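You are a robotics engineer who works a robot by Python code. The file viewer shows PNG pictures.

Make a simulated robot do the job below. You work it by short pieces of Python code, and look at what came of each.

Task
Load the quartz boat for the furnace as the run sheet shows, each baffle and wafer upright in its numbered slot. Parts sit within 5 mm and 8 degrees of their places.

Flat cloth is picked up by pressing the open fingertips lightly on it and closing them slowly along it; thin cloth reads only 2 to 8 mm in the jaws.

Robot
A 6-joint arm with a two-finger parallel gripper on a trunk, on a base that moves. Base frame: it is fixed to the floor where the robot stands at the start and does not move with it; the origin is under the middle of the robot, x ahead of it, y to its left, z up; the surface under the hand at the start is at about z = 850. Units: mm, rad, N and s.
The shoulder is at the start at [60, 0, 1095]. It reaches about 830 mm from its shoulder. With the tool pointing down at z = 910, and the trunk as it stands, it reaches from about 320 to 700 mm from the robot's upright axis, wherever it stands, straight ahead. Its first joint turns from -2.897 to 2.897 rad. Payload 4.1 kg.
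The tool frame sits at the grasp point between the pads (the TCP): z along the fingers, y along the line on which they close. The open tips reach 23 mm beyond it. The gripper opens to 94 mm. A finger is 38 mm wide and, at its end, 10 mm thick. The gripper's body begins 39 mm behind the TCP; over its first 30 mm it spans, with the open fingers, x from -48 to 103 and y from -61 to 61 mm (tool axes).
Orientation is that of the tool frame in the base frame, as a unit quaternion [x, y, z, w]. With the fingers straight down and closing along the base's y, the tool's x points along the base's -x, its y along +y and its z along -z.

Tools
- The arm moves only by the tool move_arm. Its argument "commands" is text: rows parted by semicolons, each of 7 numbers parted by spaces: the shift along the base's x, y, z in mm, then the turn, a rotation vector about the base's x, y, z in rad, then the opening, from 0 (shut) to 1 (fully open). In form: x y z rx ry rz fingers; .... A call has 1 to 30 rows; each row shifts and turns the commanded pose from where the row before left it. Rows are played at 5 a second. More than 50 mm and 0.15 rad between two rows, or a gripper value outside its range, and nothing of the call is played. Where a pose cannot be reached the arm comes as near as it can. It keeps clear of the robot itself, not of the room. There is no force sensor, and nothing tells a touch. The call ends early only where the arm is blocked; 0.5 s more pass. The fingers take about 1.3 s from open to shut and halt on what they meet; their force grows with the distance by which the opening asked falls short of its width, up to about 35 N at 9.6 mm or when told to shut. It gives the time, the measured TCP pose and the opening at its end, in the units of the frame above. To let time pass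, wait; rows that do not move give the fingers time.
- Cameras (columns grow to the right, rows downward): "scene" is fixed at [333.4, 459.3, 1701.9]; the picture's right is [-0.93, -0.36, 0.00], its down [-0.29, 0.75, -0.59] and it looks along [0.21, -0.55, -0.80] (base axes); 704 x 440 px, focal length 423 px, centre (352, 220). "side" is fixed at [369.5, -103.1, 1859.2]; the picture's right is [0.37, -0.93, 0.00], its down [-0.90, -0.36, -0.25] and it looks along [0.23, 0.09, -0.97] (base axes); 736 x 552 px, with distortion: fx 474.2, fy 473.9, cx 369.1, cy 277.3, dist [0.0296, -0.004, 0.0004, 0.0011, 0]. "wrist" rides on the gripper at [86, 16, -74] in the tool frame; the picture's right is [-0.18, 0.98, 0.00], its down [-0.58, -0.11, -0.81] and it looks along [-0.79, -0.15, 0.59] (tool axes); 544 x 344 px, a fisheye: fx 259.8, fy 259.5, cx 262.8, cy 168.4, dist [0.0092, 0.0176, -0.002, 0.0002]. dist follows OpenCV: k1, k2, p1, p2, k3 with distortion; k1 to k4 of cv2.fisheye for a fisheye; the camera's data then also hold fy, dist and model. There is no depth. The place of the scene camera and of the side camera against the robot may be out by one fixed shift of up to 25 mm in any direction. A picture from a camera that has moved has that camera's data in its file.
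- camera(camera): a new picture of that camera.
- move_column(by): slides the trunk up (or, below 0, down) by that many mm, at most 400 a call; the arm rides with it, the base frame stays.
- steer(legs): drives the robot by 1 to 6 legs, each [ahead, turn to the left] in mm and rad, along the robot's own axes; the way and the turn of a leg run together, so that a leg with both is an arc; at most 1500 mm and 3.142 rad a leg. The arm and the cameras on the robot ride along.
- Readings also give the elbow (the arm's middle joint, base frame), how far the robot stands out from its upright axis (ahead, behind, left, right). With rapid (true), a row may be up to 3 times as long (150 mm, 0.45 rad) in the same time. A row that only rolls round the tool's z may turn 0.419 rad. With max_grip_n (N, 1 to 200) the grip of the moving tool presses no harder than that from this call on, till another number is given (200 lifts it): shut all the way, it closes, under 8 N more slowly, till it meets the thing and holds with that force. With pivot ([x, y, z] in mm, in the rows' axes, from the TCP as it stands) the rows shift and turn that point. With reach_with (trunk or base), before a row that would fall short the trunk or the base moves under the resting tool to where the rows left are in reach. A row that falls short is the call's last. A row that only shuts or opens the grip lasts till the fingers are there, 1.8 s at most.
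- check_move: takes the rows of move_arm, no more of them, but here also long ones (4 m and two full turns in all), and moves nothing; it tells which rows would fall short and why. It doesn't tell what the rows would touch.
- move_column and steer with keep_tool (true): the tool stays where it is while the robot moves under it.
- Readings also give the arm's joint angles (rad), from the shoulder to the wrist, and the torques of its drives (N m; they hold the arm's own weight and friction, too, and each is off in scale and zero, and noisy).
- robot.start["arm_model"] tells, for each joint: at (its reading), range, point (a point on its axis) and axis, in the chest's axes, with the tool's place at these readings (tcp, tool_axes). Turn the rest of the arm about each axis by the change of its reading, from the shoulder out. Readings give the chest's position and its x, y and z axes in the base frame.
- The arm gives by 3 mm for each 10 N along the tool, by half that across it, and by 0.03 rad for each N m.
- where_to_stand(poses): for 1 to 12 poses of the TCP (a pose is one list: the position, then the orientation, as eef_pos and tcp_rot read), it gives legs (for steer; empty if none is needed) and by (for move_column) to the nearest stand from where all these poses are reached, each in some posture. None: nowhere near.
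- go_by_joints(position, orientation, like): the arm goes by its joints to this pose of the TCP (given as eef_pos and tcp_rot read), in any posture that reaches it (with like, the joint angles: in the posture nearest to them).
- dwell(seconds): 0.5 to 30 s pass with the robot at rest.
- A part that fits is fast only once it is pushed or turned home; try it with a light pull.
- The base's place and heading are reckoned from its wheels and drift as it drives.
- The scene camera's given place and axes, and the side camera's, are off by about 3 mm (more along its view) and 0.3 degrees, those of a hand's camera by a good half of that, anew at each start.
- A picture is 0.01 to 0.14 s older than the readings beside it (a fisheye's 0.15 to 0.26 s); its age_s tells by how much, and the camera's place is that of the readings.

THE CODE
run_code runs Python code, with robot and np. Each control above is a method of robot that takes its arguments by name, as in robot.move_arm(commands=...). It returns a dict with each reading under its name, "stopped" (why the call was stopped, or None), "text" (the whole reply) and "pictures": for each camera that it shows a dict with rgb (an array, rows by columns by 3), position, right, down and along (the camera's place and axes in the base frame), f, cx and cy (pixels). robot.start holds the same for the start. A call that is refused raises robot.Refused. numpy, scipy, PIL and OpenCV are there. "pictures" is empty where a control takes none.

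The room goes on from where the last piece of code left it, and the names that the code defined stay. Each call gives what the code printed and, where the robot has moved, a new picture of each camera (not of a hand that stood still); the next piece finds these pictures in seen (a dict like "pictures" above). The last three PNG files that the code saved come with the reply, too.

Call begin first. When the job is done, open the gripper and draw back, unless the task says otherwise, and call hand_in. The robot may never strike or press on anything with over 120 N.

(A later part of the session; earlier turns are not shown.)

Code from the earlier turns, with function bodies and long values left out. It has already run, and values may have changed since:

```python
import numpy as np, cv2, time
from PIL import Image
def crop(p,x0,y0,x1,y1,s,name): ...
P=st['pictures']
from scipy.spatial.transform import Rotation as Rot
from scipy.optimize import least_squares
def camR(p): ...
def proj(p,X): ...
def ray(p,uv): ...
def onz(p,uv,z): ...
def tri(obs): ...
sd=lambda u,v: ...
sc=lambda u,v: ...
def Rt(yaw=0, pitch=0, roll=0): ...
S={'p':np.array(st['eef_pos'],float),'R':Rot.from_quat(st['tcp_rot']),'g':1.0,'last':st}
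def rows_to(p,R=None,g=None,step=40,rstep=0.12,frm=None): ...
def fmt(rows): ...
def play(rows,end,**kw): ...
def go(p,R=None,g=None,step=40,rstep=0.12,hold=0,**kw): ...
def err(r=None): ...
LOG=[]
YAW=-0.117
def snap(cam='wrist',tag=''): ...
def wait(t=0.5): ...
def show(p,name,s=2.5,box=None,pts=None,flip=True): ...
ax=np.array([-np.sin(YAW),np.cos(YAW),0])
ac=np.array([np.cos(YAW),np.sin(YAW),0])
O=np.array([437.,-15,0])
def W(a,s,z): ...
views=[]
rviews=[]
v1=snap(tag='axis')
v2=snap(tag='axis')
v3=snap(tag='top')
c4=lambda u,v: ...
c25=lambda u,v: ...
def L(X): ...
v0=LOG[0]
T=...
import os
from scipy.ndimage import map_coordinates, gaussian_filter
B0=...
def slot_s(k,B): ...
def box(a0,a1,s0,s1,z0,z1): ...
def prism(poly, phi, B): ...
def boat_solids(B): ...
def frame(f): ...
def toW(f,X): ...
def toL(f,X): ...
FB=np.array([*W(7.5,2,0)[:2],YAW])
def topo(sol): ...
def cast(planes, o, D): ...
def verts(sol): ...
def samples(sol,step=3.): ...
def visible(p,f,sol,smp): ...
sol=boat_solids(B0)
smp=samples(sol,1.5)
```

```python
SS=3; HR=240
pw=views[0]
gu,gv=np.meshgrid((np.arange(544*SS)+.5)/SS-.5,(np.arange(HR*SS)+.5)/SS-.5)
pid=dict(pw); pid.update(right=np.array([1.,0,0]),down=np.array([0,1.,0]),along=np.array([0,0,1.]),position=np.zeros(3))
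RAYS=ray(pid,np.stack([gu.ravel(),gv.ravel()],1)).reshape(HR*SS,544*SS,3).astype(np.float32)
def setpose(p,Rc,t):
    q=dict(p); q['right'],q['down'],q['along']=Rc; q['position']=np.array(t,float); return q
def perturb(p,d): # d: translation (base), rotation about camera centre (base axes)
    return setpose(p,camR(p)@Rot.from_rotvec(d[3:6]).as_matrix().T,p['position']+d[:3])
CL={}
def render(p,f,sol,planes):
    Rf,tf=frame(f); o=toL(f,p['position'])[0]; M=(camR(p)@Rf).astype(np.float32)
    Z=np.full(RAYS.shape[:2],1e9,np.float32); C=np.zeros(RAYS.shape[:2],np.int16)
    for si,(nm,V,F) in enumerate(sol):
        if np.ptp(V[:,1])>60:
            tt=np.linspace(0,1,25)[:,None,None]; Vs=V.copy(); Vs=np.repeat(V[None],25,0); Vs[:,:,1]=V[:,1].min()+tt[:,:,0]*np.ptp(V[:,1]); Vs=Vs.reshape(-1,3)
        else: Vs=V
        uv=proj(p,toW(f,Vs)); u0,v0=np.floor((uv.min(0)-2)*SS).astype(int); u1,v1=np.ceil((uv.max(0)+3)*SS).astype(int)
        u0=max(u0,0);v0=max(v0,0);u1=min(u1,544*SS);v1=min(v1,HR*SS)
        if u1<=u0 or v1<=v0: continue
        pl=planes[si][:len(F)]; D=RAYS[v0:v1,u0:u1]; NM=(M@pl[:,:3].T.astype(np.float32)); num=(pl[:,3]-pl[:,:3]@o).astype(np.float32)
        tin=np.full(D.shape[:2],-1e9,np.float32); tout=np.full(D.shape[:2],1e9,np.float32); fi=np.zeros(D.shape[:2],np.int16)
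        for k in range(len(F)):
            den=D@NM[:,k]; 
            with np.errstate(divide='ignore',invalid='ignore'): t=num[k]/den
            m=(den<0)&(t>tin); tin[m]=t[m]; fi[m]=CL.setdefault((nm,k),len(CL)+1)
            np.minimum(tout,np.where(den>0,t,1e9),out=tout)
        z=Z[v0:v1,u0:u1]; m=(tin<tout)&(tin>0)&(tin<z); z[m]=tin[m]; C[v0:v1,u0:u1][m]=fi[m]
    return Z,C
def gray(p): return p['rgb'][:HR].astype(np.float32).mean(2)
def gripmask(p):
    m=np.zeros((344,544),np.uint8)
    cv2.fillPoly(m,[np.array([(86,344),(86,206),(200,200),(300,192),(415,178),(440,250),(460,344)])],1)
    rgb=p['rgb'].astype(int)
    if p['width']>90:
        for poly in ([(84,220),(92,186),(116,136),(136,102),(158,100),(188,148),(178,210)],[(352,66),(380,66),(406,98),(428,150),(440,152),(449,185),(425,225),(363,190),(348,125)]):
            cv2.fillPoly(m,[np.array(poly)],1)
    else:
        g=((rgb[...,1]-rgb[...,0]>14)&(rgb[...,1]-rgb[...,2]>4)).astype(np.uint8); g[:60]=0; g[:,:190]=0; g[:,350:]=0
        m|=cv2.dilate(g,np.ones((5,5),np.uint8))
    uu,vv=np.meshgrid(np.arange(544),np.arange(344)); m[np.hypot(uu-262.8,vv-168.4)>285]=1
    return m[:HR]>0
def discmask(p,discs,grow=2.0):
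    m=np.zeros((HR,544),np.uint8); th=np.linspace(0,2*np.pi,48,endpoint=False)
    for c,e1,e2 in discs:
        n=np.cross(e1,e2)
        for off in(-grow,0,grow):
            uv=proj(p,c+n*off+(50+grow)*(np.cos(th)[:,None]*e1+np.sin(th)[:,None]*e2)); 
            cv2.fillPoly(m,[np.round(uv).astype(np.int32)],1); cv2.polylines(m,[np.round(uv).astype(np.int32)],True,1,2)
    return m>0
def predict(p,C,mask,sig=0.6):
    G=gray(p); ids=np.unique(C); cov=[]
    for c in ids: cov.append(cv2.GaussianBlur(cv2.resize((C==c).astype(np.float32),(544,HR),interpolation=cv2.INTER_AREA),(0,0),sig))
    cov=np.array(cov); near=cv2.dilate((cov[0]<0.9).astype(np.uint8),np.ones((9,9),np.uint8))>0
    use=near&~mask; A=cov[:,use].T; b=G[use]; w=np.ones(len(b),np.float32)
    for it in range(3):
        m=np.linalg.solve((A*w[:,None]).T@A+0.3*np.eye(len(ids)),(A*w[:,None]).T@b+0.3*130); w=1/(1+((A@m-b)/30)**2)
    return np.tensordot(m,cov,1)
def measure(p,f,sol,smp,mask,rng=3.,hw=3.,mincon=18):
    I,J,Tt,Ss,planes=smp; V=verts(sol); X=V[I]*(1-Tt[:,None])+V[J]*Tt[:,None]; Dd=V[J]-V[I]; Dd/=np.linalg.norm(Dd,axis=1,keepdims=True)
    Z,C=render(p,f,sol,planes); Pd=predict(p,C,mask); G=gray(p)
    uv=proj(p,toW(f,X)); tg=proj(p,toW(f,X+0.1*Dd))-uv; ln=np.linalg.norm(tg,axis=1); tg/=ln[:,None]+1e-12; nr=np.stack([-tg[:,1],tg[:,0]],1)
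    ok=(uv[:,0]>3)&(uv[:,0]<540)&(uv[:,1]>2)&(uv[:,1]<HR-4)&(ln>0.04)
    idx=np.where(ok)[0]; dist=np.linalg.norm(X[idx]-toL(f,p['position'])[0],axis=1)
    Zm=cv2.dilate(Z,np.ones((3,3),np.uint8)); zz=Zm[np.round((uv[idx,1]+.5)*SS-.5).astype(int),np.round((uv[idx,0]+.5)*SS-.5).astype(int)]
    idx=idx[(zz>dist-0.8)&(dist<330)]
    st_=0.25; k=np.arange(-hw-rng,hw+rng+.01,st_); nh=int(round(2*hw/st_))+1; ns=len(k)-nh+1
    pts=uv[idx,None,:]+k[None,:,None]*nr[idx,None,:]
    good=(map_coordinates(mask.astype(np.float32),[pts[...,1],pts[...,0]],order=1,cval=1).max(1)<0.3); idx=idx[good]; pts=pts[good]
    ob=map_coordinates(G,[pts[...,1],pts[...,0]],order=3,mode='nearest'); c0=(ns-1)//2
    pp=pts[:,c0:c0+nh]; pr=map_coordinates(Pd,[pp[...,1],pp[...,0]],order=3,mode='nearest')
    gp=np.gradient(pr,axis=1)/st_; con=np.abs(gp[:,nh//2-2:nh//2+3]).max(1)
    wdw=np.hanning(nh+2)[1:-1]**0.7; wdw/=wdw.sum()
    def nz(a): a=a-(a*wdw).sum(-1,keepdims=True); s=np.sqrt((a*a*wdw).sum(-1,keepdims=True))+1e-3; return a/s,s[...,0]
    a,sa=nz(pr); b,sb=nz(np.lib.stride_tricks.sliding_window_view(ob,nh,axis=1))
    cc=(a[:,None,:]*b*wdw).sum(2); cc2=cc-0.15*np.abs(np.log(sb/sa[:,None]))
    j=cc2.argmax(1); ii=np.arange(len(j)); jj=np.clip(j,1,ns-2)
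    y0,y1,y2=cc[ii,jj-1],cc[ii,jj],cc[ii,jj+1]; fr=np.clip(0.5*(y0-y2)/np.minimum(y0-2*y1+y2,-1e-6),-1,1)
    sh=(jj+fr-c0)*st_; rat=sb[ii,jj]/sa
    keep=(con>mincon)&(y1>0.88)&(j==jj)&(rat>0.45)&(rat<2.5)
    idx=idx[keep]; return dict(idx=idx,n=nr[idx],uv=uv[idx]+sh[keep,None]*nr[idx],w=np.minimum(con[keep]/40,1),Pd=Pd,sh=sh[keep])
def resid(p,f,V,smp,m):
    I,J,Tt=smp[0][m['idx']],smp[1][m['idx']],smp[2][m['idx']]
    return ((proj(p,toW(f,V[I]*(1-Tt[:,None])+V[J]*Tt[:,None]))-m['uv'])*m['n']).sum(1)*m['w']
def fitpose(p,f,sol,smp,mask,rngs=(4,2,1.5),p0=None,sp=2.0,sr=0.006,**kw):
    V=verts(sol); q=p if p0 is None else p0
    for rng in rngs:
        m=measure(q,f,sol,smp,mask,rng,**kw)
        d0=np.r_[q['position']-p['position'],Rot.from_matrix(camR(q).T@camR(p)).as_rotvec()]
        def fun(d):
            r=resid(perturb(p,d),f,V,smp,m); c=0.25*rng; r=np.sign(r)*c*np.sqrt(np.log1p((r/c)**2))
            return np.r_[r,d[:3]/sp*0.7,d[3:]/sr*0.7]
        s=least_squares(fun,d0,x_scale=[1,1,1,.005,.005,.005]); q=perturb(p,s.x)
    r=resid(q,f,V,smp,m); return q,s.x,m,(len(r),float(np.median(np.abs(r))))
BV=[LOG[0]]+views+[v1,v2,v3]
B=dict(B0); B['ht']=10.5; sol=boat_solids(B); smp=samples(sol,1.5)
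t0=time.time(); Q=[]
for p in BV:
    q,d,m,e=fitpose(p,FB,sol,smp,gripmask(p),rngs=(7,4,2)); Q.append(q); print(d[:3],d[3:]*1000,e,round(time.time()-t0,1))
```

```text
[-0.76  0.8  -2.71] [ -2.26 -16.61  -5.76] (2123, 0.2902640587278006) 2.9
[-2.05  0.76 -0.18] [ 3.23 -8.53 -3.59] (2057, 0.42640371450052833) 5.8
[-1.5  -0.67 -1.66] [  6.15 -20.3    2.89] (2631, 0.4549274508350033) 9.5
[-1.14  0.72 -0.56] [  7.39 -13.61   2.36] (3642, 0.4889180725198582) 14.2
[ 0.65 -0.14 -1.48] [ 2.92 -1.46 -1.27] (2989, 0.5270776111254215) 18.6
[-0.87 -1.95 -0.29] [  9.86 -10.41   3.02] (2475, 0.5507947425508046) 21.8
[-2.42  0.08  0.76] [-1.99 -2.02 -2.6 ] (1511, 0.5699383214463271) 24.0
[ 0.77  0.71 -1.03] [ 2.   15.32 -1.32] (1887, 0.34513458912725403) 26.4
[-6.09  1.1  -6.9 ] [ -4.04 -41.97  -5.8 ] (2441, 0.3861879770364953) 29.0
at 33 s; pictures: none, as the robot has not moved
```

```python
def heye(p,h): # h: camera offset in camera axes (mm), rotation in camera axes
    Rc=camR(p); return perturb(p,np.r_[h[:3]@Rc,h[3:]@Rc])
def joint(Vw,D,B,f,h,keys,solf,rng,iters=3,fit_h=True,masks=None,step=1.5,sp=0.9,sr=0.0015):
    sol=solf(B); smp=samples(sol,step); V0=verts(sol)
    dV=np.array([(verts(solf({**B,k:B[k]+(1e-3 if k=='phi' else 0.05)}))-V0)/(1e-3 if k=='phi' else 0.05) for k in keys]) if keys else np.zeros((0,)+V0.shape)
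    M=[measure(perturb(heye(p,h),d),f,sol,smp,masks[i] if masks else gripmask(p),rng) for i,(p,d) in enumerate(zip(Vw,D))]
    nk=len(keys); x=np.r_[np.zeros(nk),f,h,np.ravel(D)]; ng=nk+9
    eps=np.r_[[1e-4 if k=='phi' else 1e-2 for k in keys],1e-2,1e-2,1e-5,[1e-2]*3,[1e-5]*3,([1e-2]*3+[1e-5]*3)*len(Vw)]
    pri=np.r_[[0.05 if k=='phi' else 3 for k in keys],50,50,.1,[1.7 if fit_h else 1e-3]*3,[.003 if fit_h else 1e-6]*3,([sp]*3+[sr]*3)*len(Vw)]
    mu=np.r_[np.zeros(nk),f,np.zeros(6) if fit_h else h,np.zeros(6*len(Vw))]
    def rv(x,i): return resid(perturb(heye(Vw[i],x[nk+3:nk+9]),x[ng+6*i:ng+6*i+6]),x[nk:nk+3],V0+np.tensordot(x[:nk],dV,1),smp,M[i])
    for it in range(iters):
        H=np.diag(1/pri**2); g=(x-mu)/pri**2; stat=[]
        for i in range(len(Vw)):
            r=rv(x,i); cols=list(range(ng))+list(range(ng+6*i,ng+6*i+6)); Jm=[]
            for c in cols:
                y=x.copy(); y[c]+=eps[c]; Jm.append((rv(y,i)-r)/eps[c])
            Jm=np.array(Jm).T; w=1/(1+(r/(0.25*rng))**2)/1.0**2
            H[np.ix_(cols,cols)]+=(Jm*w[:,None]).T@Jm; g[cols]+=Jm.T@(w*r); stat.append((len(r),round(float(np.median(np.abs(r))),2)))
        x=x-np.linalg.solve(H,g)
    B={**B,**{k:B[k]+x[i] for i,k in enumerate(keys)}}
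    return x[ng:].reshape(-1,6),B,x[nk:nk+3],x[nk+3:nk+9],stat
D=np.array([np.r_[q['position']-p['position'],Rot.from_matrix(camR(q).T@camR(p)).as_rotvec()] for p,q in zip(BV,Q)])
keys=[k for k in B if k not in('pitch',)]
HE=np.zeros(6)
for rng in(4,3,2.5,2,1.5):
    D,B,FB,HE,stat=joint(BV,D,B,FB,HE,keys,boat_solids,rng)
    print(stat)
print({k:round(float(v),3) for k,v in B.items()}); print(FB[:2],FB[2]*1000,HE[:3],HE[3:]*1000); print(np.c_[D[:,:3],D[:,3:]*1000])
sol=boat_solids(B); smp=samples(sol,1.5)
for i,n in [(3,'a.png'),(7,'b.png'),(8,'c.png')]:
    p=perturb(heye(BV[i],HE),D[i]); idx,X=visible(p,FB,sol,smp); show(p,n,4,(120,0,440,220),[(toW(FB,X[idx]),(255,0,0))])
```

```text
[(2206, 0.27), (2053, 0.16), (2861, 0.17), (3697, 0.14), (3126, 0.12), (2463, 0.13), (1549, 0.33), (2079, 0.48), (2559, 0.16)]
[(2645, 0.15), (2355, 0.14), (3124, 0.13), (4110, 0.11), (3246, 0.11), (2716, 0.12), (1633, 0.26), (2413, 0.42), (2623, 0.17)]
[(2728, 0.14), (2412, 0.14), (3143, 0.12), (4164, 0.11), (3267, 0.11), (2763, 0.12), (1507, 0.21), (2507, 0.34), (2669, 0.17)]
[(2764, 0.15), (2328, 0.12), (3156, 0.1), (4152, 0.11), (3274, 0.11), (2744, 0.12), (1516, 0.2), (2335, 0.23), (2674, 0.16)]
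[(2629, 0.13), (2281, 0.12), (3155, 0.1), (4164, 0.11), (3273, 0.11), (2735, 0.12), (1519, 0.2), (2147, 0.19), (2675, 0.15)]
{'zc': 918.406, 'phi': 0.929, 'ht': 11.345, 'hs': 6.795, 'cw': 2.992, 'wt': 5.029, 'hr': 4.054, 'g': 1.135, 'gb': 3.541, 'pitch': 25.0, 'Le': 251.801, 'te': 5.476, 'we': 49.945, 'ze': 891.089, 'zp': 859.773, 'l0': -75.978, 'l1': -55.777, 'Ls': 250.193, 'p0': -79.818, 'p1': 54.514, 'Lp': 264.449}
[444.79 -12.75] -114.1580800933842 [2.19 0.65 1.44] [-4.41 -1.05  1.57]
[[ 0.77 -0.84  0.93  0.63 -1.01  0.67]
 [-0.24  0.05 -0.65  0.94 -0.77 -0.18]
 [ 0.89  0.36  0.45 -0.86  1.13 -1.72]
 [ 0.22  1.61  0.4  -0.17  0.55 -0.32]
 [-0.79 -0.16 -0.39  0.46 -0.01  0.03]
 [-0.24 -0.93 -0.43 -0.13 -0.72 -0.85]
 [ 0.03  0.08  0.11 -0.74 -0.68  0.83]
 [-0.53 -0.05 -0.35 -0.32 -0.44  2.05]
 [-0.12 -0.12 -0.14 -0.35 -1.28 -0.98]]
at 33 s; pictures: a.png, b.png, c.png
```

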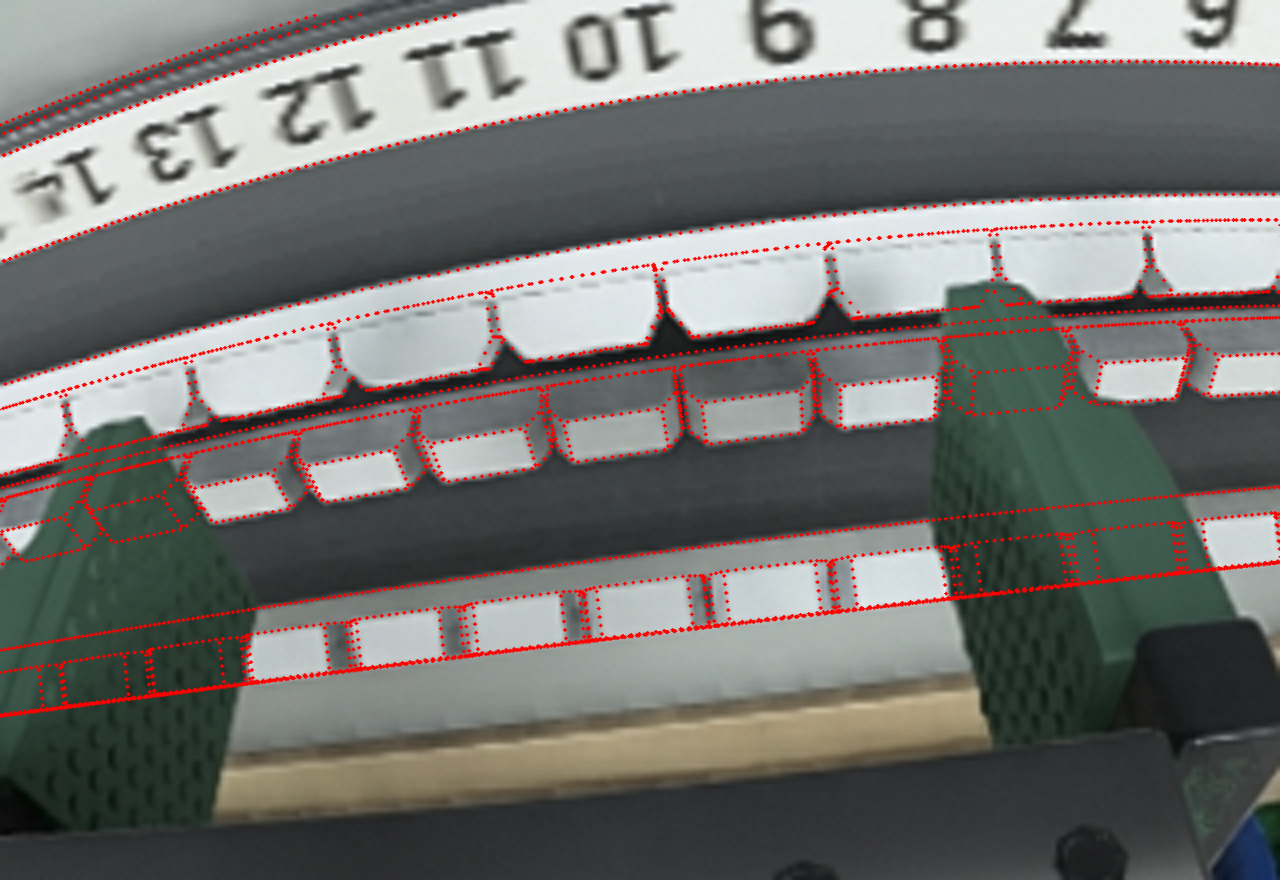

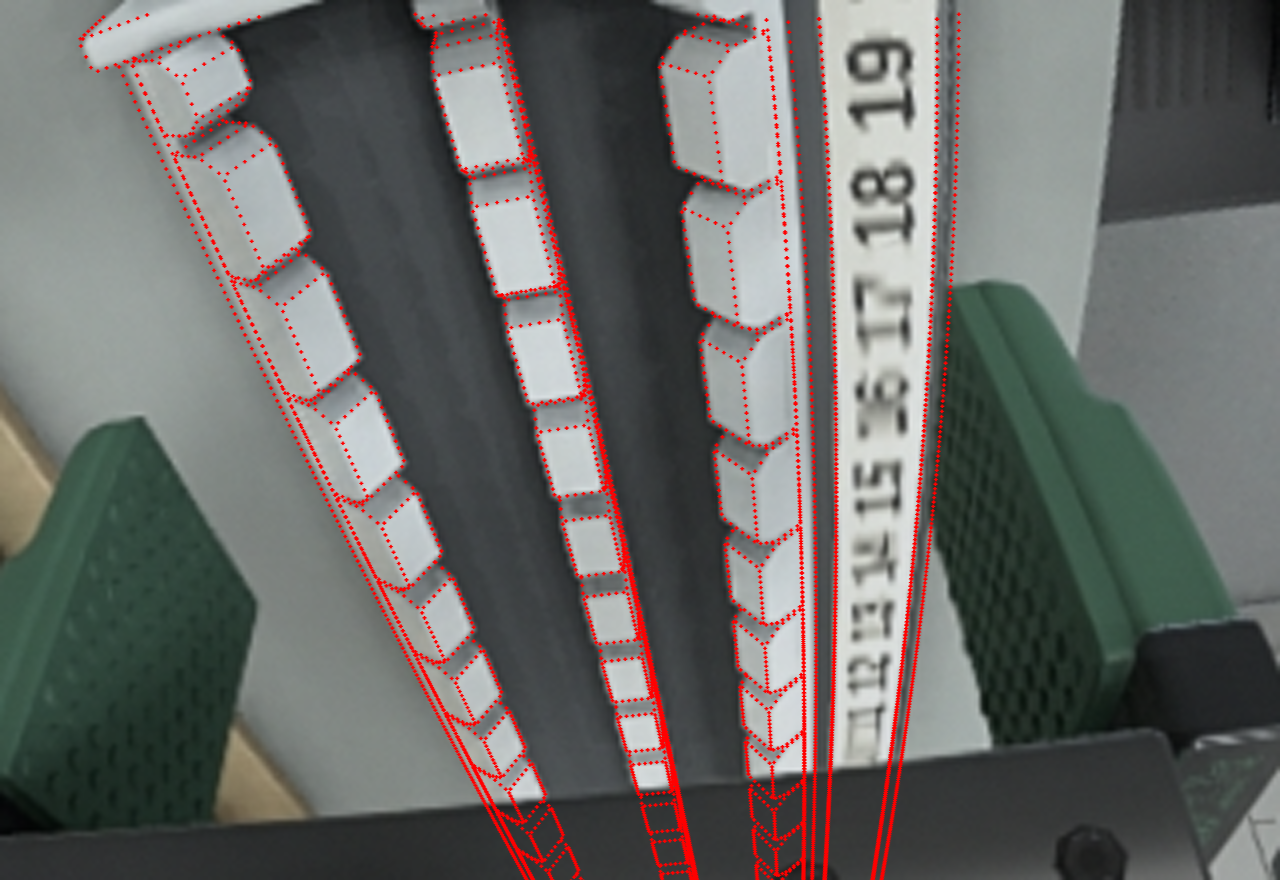

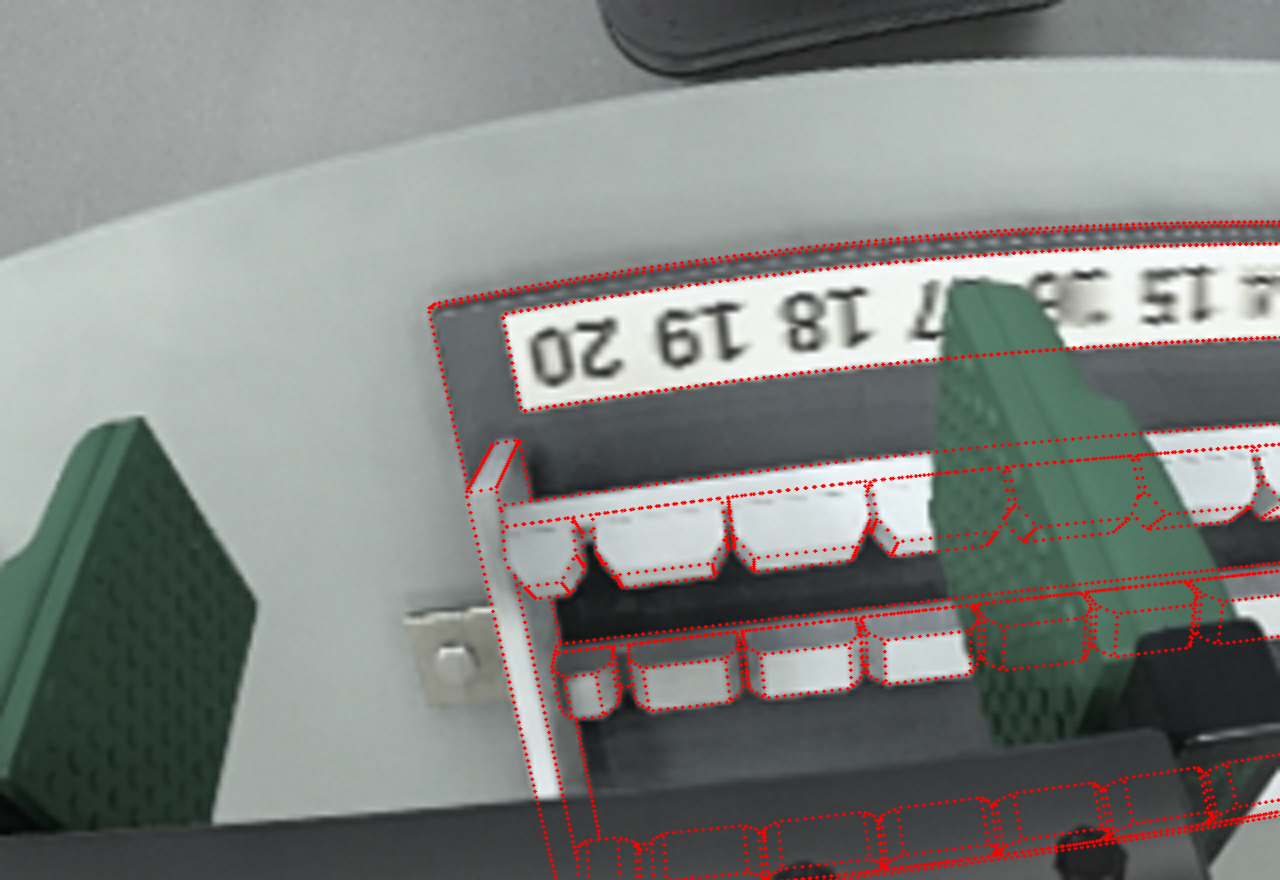

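```python
def boat_solids(B):
    out=[]; r0=B.get('r0',50.)
    for ci,phi in enumerate((-B['phi'],0,B['phi'])):
        out.append(('rail%d'%ci,)+prism([(-B['Le'],r0),(B['Le'],r0),(B['Le'],50+B['hr']),(-B['Le'],50+B['hr'])],phi,B))
        for k in range(0,21):
            hi=B['Le'] if k==0 else slot_s(k,B)-(B['gb'] if k in B.get('wide',(1,20)) else B['g'])/2
            lo=-B['Le'] if k==20 else slot_s(k+1,B)+(B['gb'] if k+1 in B.get('wide',(1,20)) else B['g'])/2
            out.append(('tooth%d'%ci,)+prism([(lo,r0),(hi,r0),(hi,50-B['hs']),(hi-B['cw'],50-B['ht']),(lo+B['cw'],50-B['ht']),(lo,50-B['hs'])],phi,B))
    for sg in(-1,1):
        out.append(('end',)+box(-B['we'],B['we'],*sorted([sg*B['Le'],sg*(B['Le']+B['te'])]),B['zp'],B['ze']))
    if 'l0' in B: out.append(('label',)+box(B['l0'],B['l1'],-B['Ls'],B['Ls'],B['zp']-0.01,B['zp']+0.01))
    out.append(('plate',)+box(B['p0'],B['p1'],-B['Lp'],B['Lp'],B['zp']-B.get('hp',7),B['zp']))
    return out
B['r0']=49.; B['hp']=7.
keys=[k for k in B if k not in('pitch',)]
for rng in(2,1.5,1.5,1.2):
    D,B,FB,HE,stat=joint(BV,D,B,FB,HE,keys,boat_solids,rng)
print(stat)
print({k:round(float(v),3) for k,v in B.items()}); print(FB[:2],FB[2]*1000,HE[:3],HE[3:]*1000); print(np.c_[D[:,:3],D[:,3:]*1000])
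K={k:v for k,v in B.items() if k not in('l0','l1','Ls')}; K.update(p0=-56.,p1=56.,wide=(2,11))
FR=np.array([*W(191.8,2,0)[:2],FB[2]])
ksol=boat_solids(K); ksmp=samples(ksol,2.)
th=np.linspace(0,2*np.pi,90)
for i,n in [(0,'a.png'),(2,'b.png'),(4,'c.png')]:
    p=heye(rviews[i],HE); idx,X=visible(p,FR,ksol,ksmp)
    cir=np.vstack([np.stack([50*np.cos(th),0*th+slot_s(k,K),K['zc']+50*np.sin(th)],1) for k in range(1,21)])
    show(p,n,5,(150,20,410,200),[(toW(FR,X[idx]),(255,0,0)),(toW(FR,cir),(0,255,255))])
```

```text
[(2613, 0.13), (2312, 0.12), (3208, 0.11), (4273, 0.11), (3398, 0.11), (2810, 0.12), (1520, 0.2), (2135, 0.17), (2533, 0.12)]
{'zc': 918.869, 'phi': 0.924, 'ht': 11.091, 'hs': 6.724, 'cw': 3.008, 'wt': 4.999, 'hr': 4.252, 'g': 1.1, 'gb': 3.583, 'pitch': 25.0, 'Le': 251.794, 'te': 5.464, 'we': 49.941, 'ze': 891.261, 'zp': 859.962, 'l0': -75.991, 'l1': -55.802, 'Ls': 250.177, 'p0': -79.951, 'p1': 54.451, 'Lp': 264.584, 'r0': 48.711, 'hp': 6.445}
[444.82 -12.76] -114.06339952375818 [2.16 0.77 1.36] [-4.42 -0.89  1.6 ]
[[ 0.78 -0.83  0.99  0.61 -0.86  0.59]
 [-0.21  0.03 -0.66  0.99 -0.76 -0.14]
 [ 0.94  0.37  0.37 -0.87  1.21 -1.67]
 [ 0.21  1.62  0.4  -0.26  0.45 -0.34]
 [-0.81 -0.13 -0.34  0.35 -0.    0.03]
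 [-0.28 -0.92 -0.38 -0.15 -0.71 -0.85]
 [ 0.04  0.17 -0.05 -0.26 -0.6   0.72]
 [-0.54 -0.13 -0.22 -0.47 -0.49  2.06]
 [-0.15 -0.17 -0.12 -0.11 -1.12 -0.91]]
at 33 s; pictures: a.png, b.png, c.png
```

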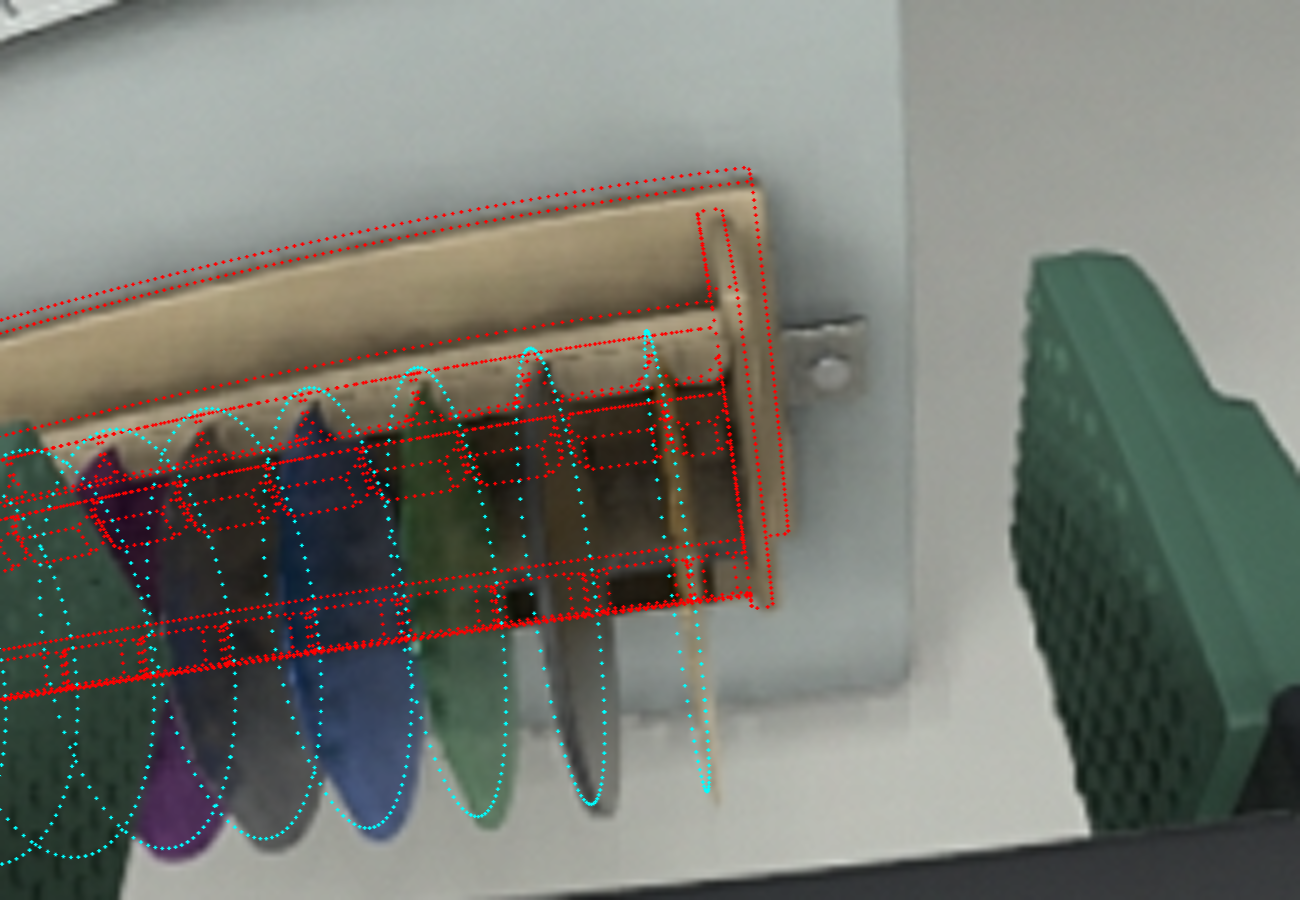

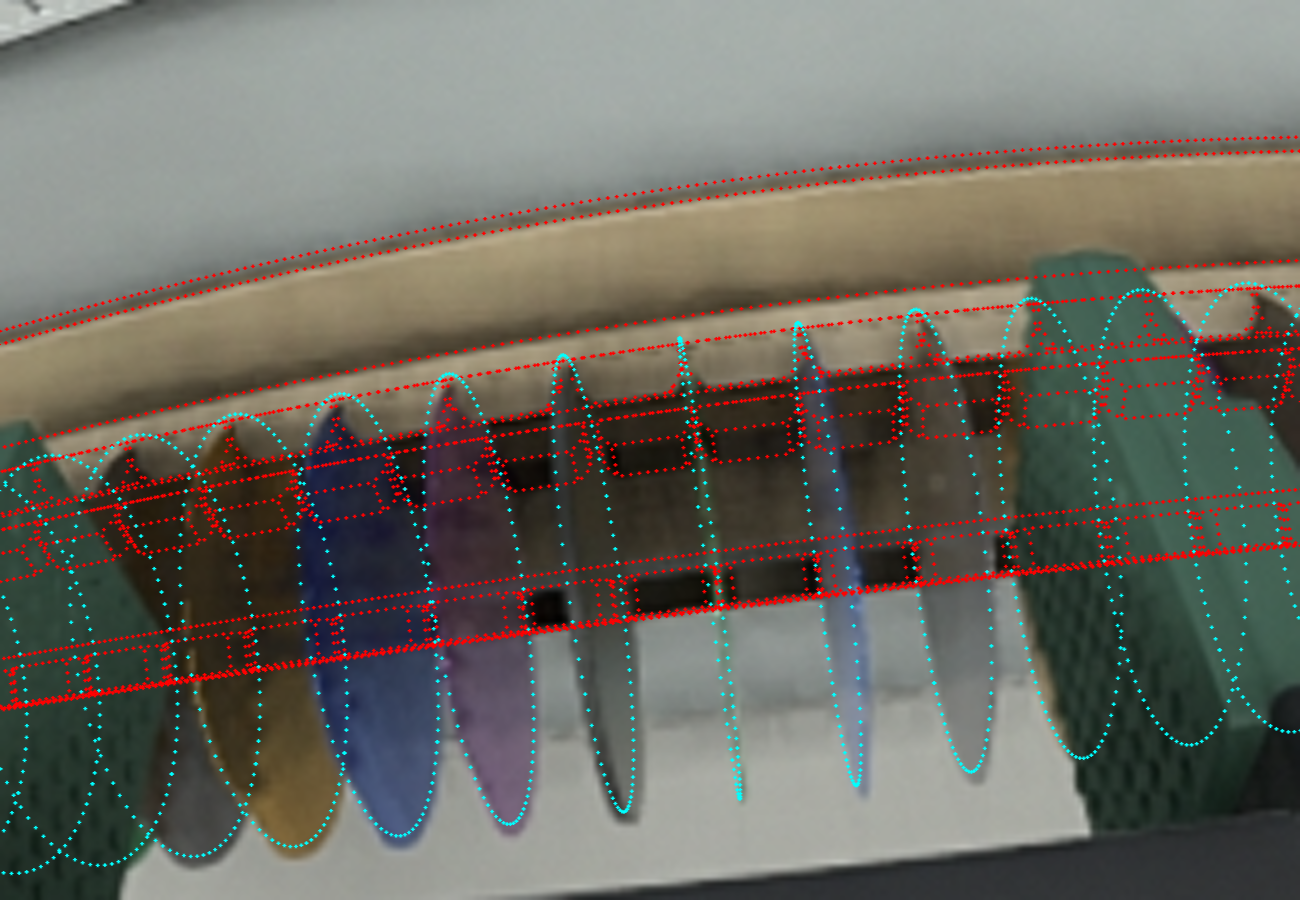

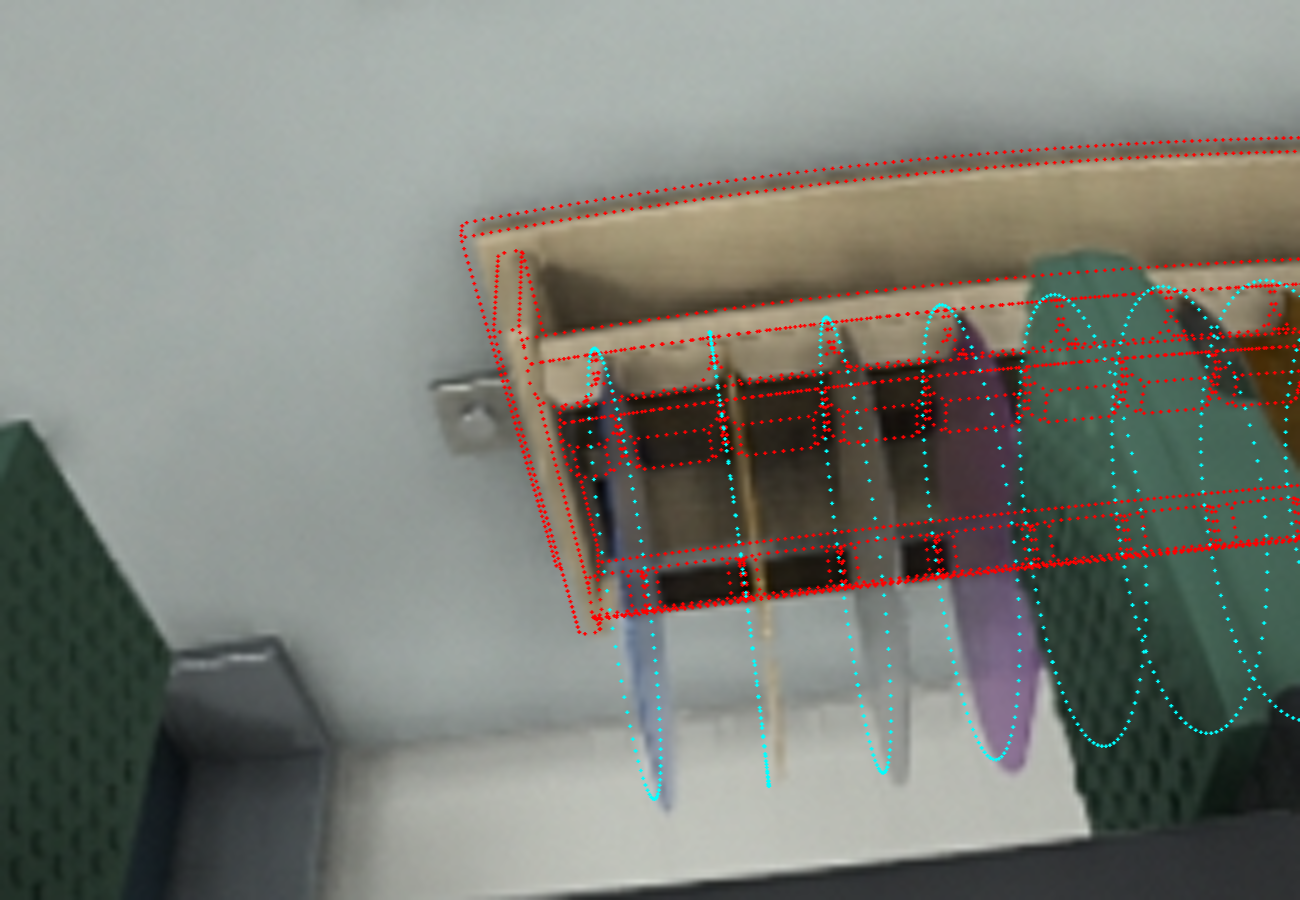

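```python
# discs: dict(c=centre in frame, lean, yaw, t, id)
def dax(d):
    R=Rot.from_rotvec([d['lean'],0,d['yaw']]).as_matrix(); return R[:,0],R[:,1],R[:,2]
def render2(p,f,sol,planes,discs):
    Z,C=render(p,f,sol,planes) if sol else (np.full(RAYS.shape[:2],1e9,np.float32),np.zeros(RAYS.shape[:2],np.int16))
    Rf,tf=frame(f); o=toL(f,p['position'])[0]; M=(camR(p)@Rf).astype(np.float32); th=np.linspace(0,2*np.pi,36)
    for d in discs:
        e1,n,e2=dax(d); uv=proj(p,toW(f,d['c']+52*(np.cos(th)[:,None]*e1+np.sin(th)[:,None]*e2)))
        u0,v0=np.floor((uv.min(0)-5)*SS).astype(int); u1,v1=np.ceil((uv.max(0)+6)*SS).astype(int)
        u0=max(u0,0);v0=max(v0,0);u1=min(u1,544*SS);v1=min(v1,HR*SS)
        if u1<=u0 or v1<=v0: continue
        A=np.stack([e1,n,e2],1); Dl=RAYS[v0:v1,u0:u1]@(M@A).astype(np.float32); ol=(o-d['c'])@A
        with np.errstate(divide='ignore',invalid='ignore'):
            ta=(-d['t']/2-ol[1])/Dl[...,1]; tb=(d['t']/2-ol[1])/Dl[...,1]; t0=np.minimum(ta,tb); t1=np.maximum(ta,tb)
            qa=Dl[...,0]**2+Dl[...,2]**2; qb=Dl[...,0]*ol[0]+Dl[...,2]*ol[2]; qc=ol[0]**2+ol[2]**2-2500; sq=np.sqrt(qb*qb-qa*qc)
            c0=(-qb-sq)/qa; c1=(-qb+sq)/qa; tin=np.maximum(t0,c0); tout=np.minimum(t1,c1)
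            z=Z[v0:v1,u0:u1]; m=(tin<tout)&(tin>0)&(tin<z)
        z[m]=tin[m]; cf=CL.setdefault(('disc',d['id']),len(CL)+1); cr=CL.setdefault(('rim',d['id']),len(CL)+1) if d['t']>2 else cf
        C[v0:v1,u0:u1][m]=np.where(c0>t0,cr,cf)[m]
    return Z,C
def predict2(p,C,mask,sig=0.6):
    G=p['rgb'][:HR].astype(np.float32); ids=np.nonzero(np.bincount(C.ravel()))[0]
    cov=np.array([cv2.GaussianBlur(cv2.resize((C==c).astype(np.float32),(544,HR),interpolation=cv2.INTER_AREA),(0,0),sig) for c in ids])
    near=cv2.dilate((cov[0]<0.9).astype(np.uint8),np.ones((9,9),np.uint8))>0
    use=near&~mask; A=cov[:,use].T; b=G[use]; w=np.ones(len(b),np.float32)
    for it in range(2):
        m=np.linalg.solve((A*w[:,None]).T@A+0.3*np.eye(len(ids)),(A*w[:,None]).T@b+0.3*110); w=1/(1+(((A@m-b)**2).mean(1))/30**2)
    Pd=np.zeros_like(G)
    for i in range(len(ids)):
        vv,uu=np.nonzero(cov[i]>0.003)
        if len(vv)==0: continue
        sl=(slice(max(vv.min()-2,0),vv.max()+3),slice(max(uu.min()-2,0),uu.max()+3))
        pure=((cov[i][sl]>0.93)&~mask[sl]).astype(np.float32)
        wn=cv2.GaussianBlur(pure,(0,0),3.)[...,None]; loc=(cv2.GaussianBlur(G[sl]*pure[...,None],(0,0),3.)+0.01*m[i])/(wn+0.01)
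        Pd[sl]+=cov[i][sl][...,None]*loc
    return Pd
def smp3(Im,pts): 
    return cv2.remap(Im,pts[...,0].astype(np.float32),pts[...,1].astype(np.float32),cv2.INTER_CUBIC,borderMode=cv2.BORDER_REPLICATE)
TH=np.linspace(0,2*np.pi,160,endpoint=False)
def rimpts(d,th,side):
    e1,n,e2=dax(d); return d['c']+50*(np.cos(th)[:,None]*e1+np.sin(th)[:,None]*e2)+n*(side*d['t']/2)[:,None]
def measure2(p,f,sol,smp,discs,mask,rng=3.,hw=3.,mincon=12,maxd=330):
    o=toL(f,p['position'])[0]
    if sol:
        I,J,Tt,Ss,planes=smp; V=verts(sol); X=V[I]*(1-Tt[:,None])+V[J]*Tt[:,None]; Dd=V[J]-V[I]; Dd/=np.linalg.norm(Dd,axis=1,keepdims=True)
    else: X=np.zeros((0,3)); Dd=np.zeros((0,3)); planes=None
    n0=len(X); di=[-np.ones(n0,int)]; ths=[np.zeros(n0)]; sds=[np.zeros(n0)]; X=[X]; Dd=[Dd]
    for i,d in enumerate(discs):
        e1,n,e2=dax(d); th=TH[np.abs(TH-np.pi/2)>d.get('excl',0)]; rad=np.cos(th)[:,None]*e1+np.sin(th)[:,None]*e2
        facing=((o-(d['c']+50*rad))*rad).sum(1)>0; sg=np.sign((o-d['c'])@n); side=np.where(facing,-sg,sg)*1.
        X.append(rimpts(d,th,side)); Dd.append(-np.sin(th)[:,None]*e1+np.cos(th)[:,None]*e2); di.append(np.full(len(th),i)); ths.append(th); sds.append(side)
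    X=np.vstack(X);Dd=np.vstack(Dd);di=np.concatenate(di);ths=np.concatenate(ths);sds=np.concatenate(sds)
    Z,C=render2(p,f,sol,planes,discs); Pd=predict2(p,C,mask); G=p['rgb'][:HR].astype(np.float32)
    uv=proj(p,toW(f,X)); tg=proj(p,toW(f,X+0.1*Dd))-uv; ln=np.linalg.norm(tg,axis=1); tg/=ln[:,None]+1e-12; nr=np.stack([-tg[:,1],tg[:,0]],1)
    ok=(uv[:,0]>3)&(uv[:,0]<540)&(uv[:,1]>2)&(uv[:,1]<HR-4)&((ln>0.04)|(di>=0))
    idx=np.where(ok)[0]; dist=np.linalg.norm(X[idx]-o,axis=1)
    Zm=cv2.dilate(Z,np.ones((3,3),np.uint8)); zz=Zm[np.round((uv[idx,1]+.5)*SS-.5).astype(int),np.round((uv[idx,0]+.5)*SS-.5).astype(int)]
    idx=idx[(zz>dist-0.8)&(dist<maxd)]
    st_=0.25; k=np.arange(-hw-rng,hw+rng+.01,st_); nh=int(round(2*hw/st_))+1; ns=len(k)-nh+1
    pts=uv[idx,None,:]+k[None,:,None]*nr[idx,None,:]
    good=(map_coordinates(mask.astype(np.float32),[pts[...,1],pts[...,0]],order=1,cval=1).max(1)<0.3); idx=idx[good]; pts=pts[good]
    c0=(ns-1)//2; pr=smp3(Pd,pts[:,c0:c0+nh]); gp=np.sqrt((np.gradient(pr,axis=1)**2).mean(2))/st_; con=gp[:,nh//2-2:nh//2+3].max(1)
    good=con>mincon; idx=idx[good]; pts=pts[good]; pr=pr[good]; con=con[good]; ob=smp3(G,pts)
    wdw=(np.hanning(nh+2)[1:-1]**0.7).astype(np.float32); wdw/=wdw.sum()
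    a=pr-(pr*wdw[:,None]).sum(1,keepdims=True); sa=np.sqrt((a*a*wdw[:,None]).sum((1,2)))+1e-3; aw=a*wdw[:,None]/sa[:,None,None]
    cc=np.zeros((len(idx),ns)); sb=cc.copy()
    for j in range(ns):
        b=ob[:,j:j+nh]; b=b-np.einsum('nkc,k->nc',b,wdw)[:,None]; sb[:,j]=np.sqrt(np.einsum('nkc,nkc,k->n',b,b,wdw))+1e-3; cc[:,j]=np.einsum('nkc,nkc->n',aw,b)/sb[:,j]
    cc2=cc-0.15*np.abs(np.log(sb/sa[:,None])); j=cc2.argmax(1); ii=np.arange(len(j)); jj=np.clip(j,1,ns-2)
    y0,y1,y2=cc[ii,jj-1],cc[ii,jj],cc[ii,jj+1]; fr=np.clip(0.5*(y0-y2)/np.minimum(y0-2*y1+y2,-1e-6),-1,1)
    sh=(jj+fr-c0)*st_; rat=sb[ii,jj]/sa; keep=(y1>0.86)&(j==jj)&(rat>0.45)&(rat<2.5); idx=idx[keep]
    return dict(idx=idx,X=X[idx],di=di[idx],th=ths[idx],side=sds[idx],n=nr[idx],uv=uv[idx]+sh[keep,None]*nr[idx],w=np.minimum(con[keep]/30,1),Pd=Pd,sh=sh[keep])
def pts_of(m,V,smp,discs):
    X=m['X'].copy(); s=m['di']<0
    if V is not None and s.any():
        i=m['idx'][s]; X[s]=V[smp[0][i]]*(1-smp[2][i][:,None])+V[smp[1][i]]*smp[2][i][:,None]
    if discs is not None:
        for i,d in enumerate(discs):
            s=m['di']==i
            if s.any(): X[s]=rimpts(d,m['th'][s],m['side'][s])
    return X
def res2(p,f,X,m): return ((proj(p,toW(f,X))-m['uv'])*m['n']).sum(1)*m['w']
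def gn(fun,x,eps,pri,mu,c,iters=4):
    for it in range(iters):
        r=fun(x); Jm=np.array([(fun(x+np.eye(len(x))[i]*eps[i])-r)/eps[i] for i in range(len(x))]).T
        w=1/(1+(r/c)**2); H=(Jm*w[:,None]).T@Jm+np.diag(1/pri**2); x=x-np.linalg.solve(H,Jm.T@(w*r)+(x-mu)/pri**2)
    return x,np.linalg.inv(H),fun(x)
def dpose(q,p): return np.r_[q['position']-p['position'],Rot.from_matrix(camR(q).T@camR(p)).as_rotvec()]
def fitpose2(p,f,sol,smp,discs,mask,rngs=(4,2,1.25),d0=None,sp=0.9,sr=0.0015):
    d=np.zeros(6) if d0 is None else d0
    for rng in rngs:
        m=measure2(perturb(p,d),f,sol,smp,discs,mask,rng)
        d,cov,r=gn(lambda d:res2(perturb(p,d),f,m['X'],m),d,np.array([.01]*3+[1e-5]*3),np.array([sp]*3+[sr]*3),np.zeros(6),0.25*rng)
    return perturb(p,d),d,m,(len(r),round(float(np.median(np.abs(r))),2))
RACK=['gold','baffle','green','blue','dummy','purple','gold','dummy','blue','green','baffle','purple','blue','gold','dummy','green','purple','dummy','gold','blue']
SHEET=['baffle','dummy','dummy','blue','gold','purple','green','blue','gold','green','purple','blue','gold','purple','green','gold','blue','dummy','dummy','baffle']
assert sorted(RACK)==sorted(SHEET)
RD={k:dict(c=np.array([0,slot_s(k,K),920.5]),lean=0.,yaw=0.,t=3. if RACK[k-1]=='baffle' else 0.6,id=k) for k in range(1,21)}
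FR=np.array([*W(193,3.5,0)[:2],FB[2]]); K.update(p0=-55.,p1=55.)
ksol=boat_solids(K); ksmp=samples(ksol,1.5); DR=[]
t0=time.time()
for p in rviews:
    q,d,m,e=fitpose2(heye(p,HE),FR,ksol,ksmp,list(RD.values()),gripmask(p),rngs=(5,3,2)); DR.append(d); print(d[:3],d[3:]*1000,e,(m['di']>=0).sum(),round(time.time()-t0,1))
def showm(q,m,name,s=5,box=(150,20,410,200)):
    im=show(q,None,s,box)
    for (u,v),di in zip(m['uv'],m['di']): cv2.circle(im,(int(((u-box[0]+.5)*s-.5)*16),int(((v-box[1]+.5)*s-.5)*16)),20,(255,0,0) if di<0 else (0,255,255),-1,cv2.LINE_AA,4)
    Image.fromarray(im).save(name)
showm(q,m,'a.png')
```

```text
[-0.65 -0.54 -0.31] [ 1.78 -1.62 -2.25] (1366, 0.37) 394 2.4
[ 0.19 -0.56 -1.08] [ 2.22 -2.4  -2.88] (1893, 0.32) 537 5.0
[ 0.56  0.11 -1.14] [-0.3  -2.39  1.88] (2363, 0.32) 817 7.7
[ 0.5  -0.97 -0.11] [ 0.36 -1.39  1.33] (1979, 0.26) 675 10.3
[ 1.69 -1.64 -2.15] [-0.94 -1.19  2.03] (1534, 0.32) 427 12.3
at 33 s; pictures: a.png
```

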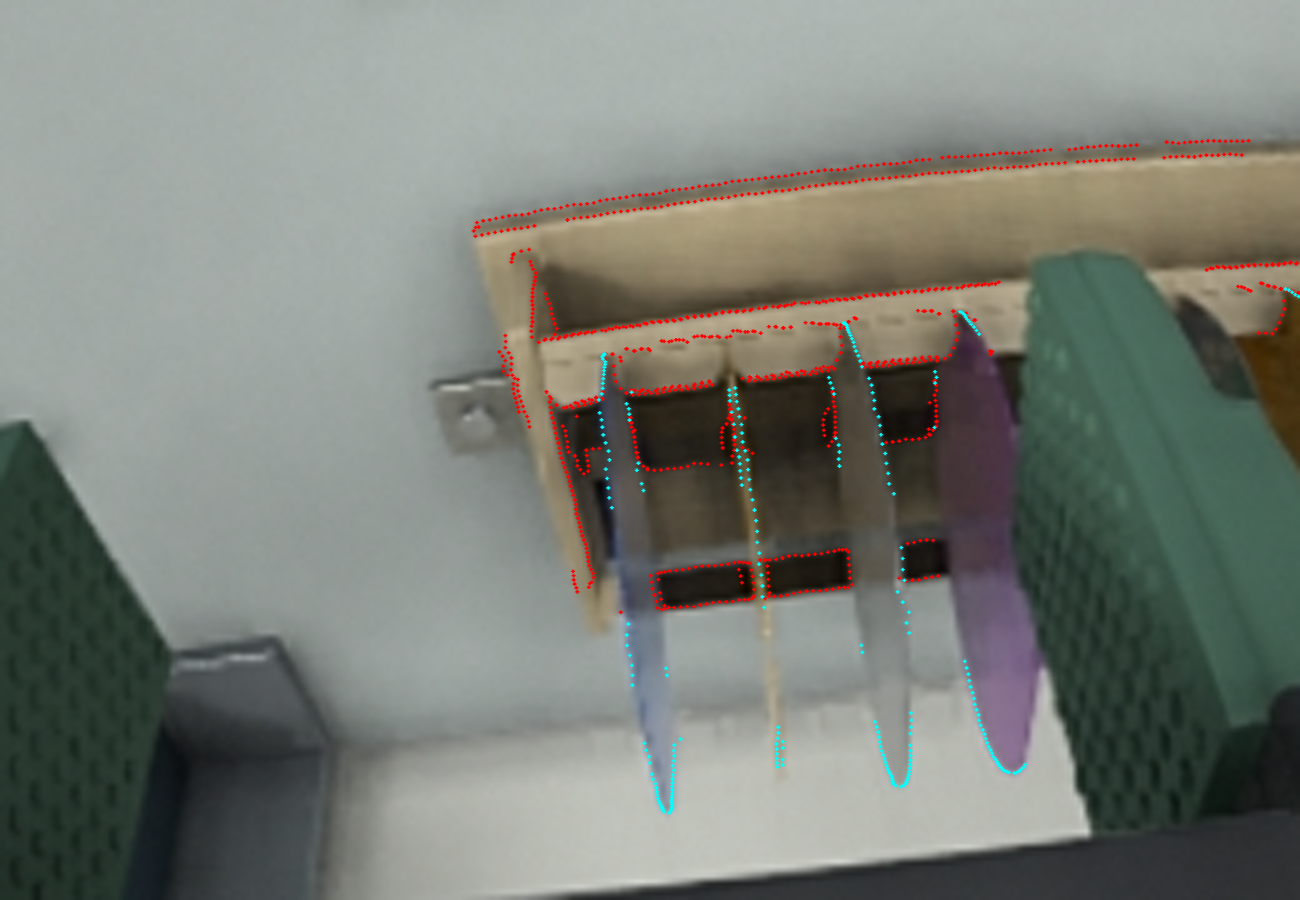

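```python
def joint2(Vw,D,K,f,discs,keys,rng,iters=3,sp=0.7,sr=0.001):
    sol=boat_solids(K); smp=samples(sol,1.5); V0=verts(sol); nk=len(keys); nd=len(discs)
    dV=np.array([(verts(boat_solids({**K,k:K[k]+1e-3}))-V0)/1e-3 for k in keys])
    M=[measure2(perturb(p,d),f,sol,smp,discs,gripmask(p),rng) for p,d in zip(Vw,D)]
    dz=discs[0]['c'][2]
    x=np.r_[np.zeros(nk),f,dz,np.ravel([[d['c'][1]-slot_s(d['id'],K),d['lean'],d['yaw']] for d in discs]),np.ravel(D)]; ng=nk+4+3*nd
    eps=np.r_[[1e-3]*nk,1e-2,1e-2,1e-5,1e-2,[1e-2,1e-4,1e-4]*nd,([1e-2]*3+[1e-5]*3)*len(Vw)]
    pri=np.r_[[2.]*nk,50,50,.1,3,[0.5,0.02,0.004]*nd,([sp]*3+[sr]*3)*len(Vw)]; mu=np.r_[np.zeros(nk),f,dz,np.zeros(3*nd+6*len(Vw))]
    def mk(x): return [{**d,'c':np.array([0,slot_s(d['id'],K)+x[nk+4+3*j],x[nk+3]]),'lean':x[nk+5+3*j],'yaw':x[nk+6+3*j]} for j,d in enumerate(discs)]
    def rv(x,i): return res2(perturb(Vw[i],x[ng+6*i:ng+6*i+6]),x[nk:nk+3],pts_of(M[i],V0+np.tensordot(x[:nk],dV,1),smp,mk(x)),M[i])
    for it in range(iters):
        H=np.diag(1/pri**2); g=(x-mu)/pri**2; stat=[]
        for i in range(len(Vw)):
            r=rv(x,i); cols=list(range(ng))+list(range(ng+6*i,ng+6*i+6)); Jm=[]
            for c in cols:
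                y=x.copy(); y[c]+=eps[c]; Jm.append((rv(y,i)-r)/eps[c])
            Jm=np.array(Jm).T; w=1/(1+(r/(0.25*rng))**2)
            H[np.ix_(cols,cols)]+=(Jm*w[:,None]).T@Jm; g[cols]+=Jm.T@(w*r); stat.append((len(r),round(float(np.median(np.abs(r))),2)))
        x=x-np.linalg.solve(H,g)
    return x[ng:].reshape(-1,6),{**K,**{k:K[k]+x[i] for i,k in enumerate(keys)}},x[nk:nk+3],mk(x),stat
RV=[heye(p,HE) for p in rviews]; DR=np.array(DR); discs=list(RD.values())
for rng in(2.5,2,1.5):
    DR,K,FR,discs,stat=joint2(RV,DR,K,FR,discs,['p0','hp','Lp','Le','te','zc','zp','hr'],rng); print(stat)
print({k:(round(float(v),2) if k!='wide' else v) for k,v in K.items()}); print(FR[:2],FR[2]*1000,toL(FB,[*FR[:2],0])); print(np.c_[DR[:,:3],DR[:,3:]*1000])
for d in discs: print(d['id'],RACK[d['id']-1],d['c']-[0,slot_s(d['id'],K),0],round(d['lean']*1000),round(d['yaw']*1000))
RD={d['id']:d for d in discs}
YAW=FB[2]
def WB(a,s,z): return toW(FB,[a,s,z])[0]
def WR(a,s,z): return toW(FR,[a,s,z])[0]
go(WB(0,-100,1010),Rt(YAW))
go(S['p'],g=0.12); wait(0.6); f1=snap(tag='fing'); print(err())
go(S['p'],g=0.0); wait(0.6); f0=snap(tag='fing'); print(err())
show(f1,'a.png',6,(180,40,380,220)); show(f0,'b.png',6,(180,40,380,220))
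```

```text
[(1373, 0.16), (1896, 0.13), (2391, 0.14), (2020, 0.17), (1547, 0.15)]
[(1368, 0.13), (1879, 0.12), (2352, 0.13), (2191, 0.14), (1587, 0.14)]
[(1355, 0.13), (1867, 0.11), (2331, 0.12), (2160, 0.13), (1578, 0.14)]
{'zc': 917.7, 'phi': 0.92, 'ht': 11.09, 'hs': 6.72, 'cw': 3.01, 'wt': 5.0, 'hr': 3.6, 'g': 1.1, 'gb': 3.58, 'pitch': 25.0, 'Le': 251.79, 'te': 5.61, 'we': 49.94, 'ze': 891.26, 'zp': 859.47, 'p0': -56.3, 'p1': 55.0, 'Lp': 264.72, 'r0': 48.71, 'hp': 6.16, 'wide': (2, 11)}
[629.07 -33.72] -114.83514046073445 [[185.44   0.14   0.  ]]
[[-1.51  0.15  0.89  0.52  0.28 -0.62]
 [-0.36 -0.05 -0.05  0.74 -0.01 -1.41]
 [ 0.31  0.88 -0.04 -0.09 -0.16  0.38]
 [ 0.6  -0.19 -0.1   0.07 -0.6   0.19]
 [ 0.97 -0.79 -1.31 -0.59  0.26  0.  ]]
1 gold [  0.    -0.02 921.71] 5 -1
2 baffle [  0.     0.27 921.71] -2 -1
3 green [  0.     0.27 921.71] -9 -1
4 blue [  0.     0.19 921.71] -11 -1
5 dummy [  0.     0.04 921.71] 3 -1
6 purple [  0.    -0.11 921.71] 7 0
7 gold [  0.     0.12 921.71] -5 0
8 dummy [  0.    -0.06 921.71] 3 0
9 blue [  0.     0.17 921.71] -5 0
10 green [  0.     0.09 921.71] 0 -1
11 baffle [  0.     0.08 921.71] -2 -1
12 purple [  0.    -0.02 921.71] -1 -2
13 blue [  0.    -0.01 921.71] 1 0
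14 gold [  0.     0.29 921.71] -10 -2
15 dummy [  0.     0.16 921.71] -1 -1
16 green [  0.     0.15 921.71] -1 -2
17 purple [  0.     0.16 921.71] -7 0
18 dummy [  0.     0.22 921.71] -8 -2
19 gold [  0.     0.3  921.71] -3 -1
20 blue [  0.     0.26 921.71] -1 -2
(array([1.76, 2.11, 0.3 ]), array([-0.23, -3.99, -0.04]), 11.7)
(array([1.76, 2.21, 0.2 ]), array([-0.23, -3.99, -0.04]), 0.0)
at 38 s; pictures: scene, wrist, side, a.png, b.png
```

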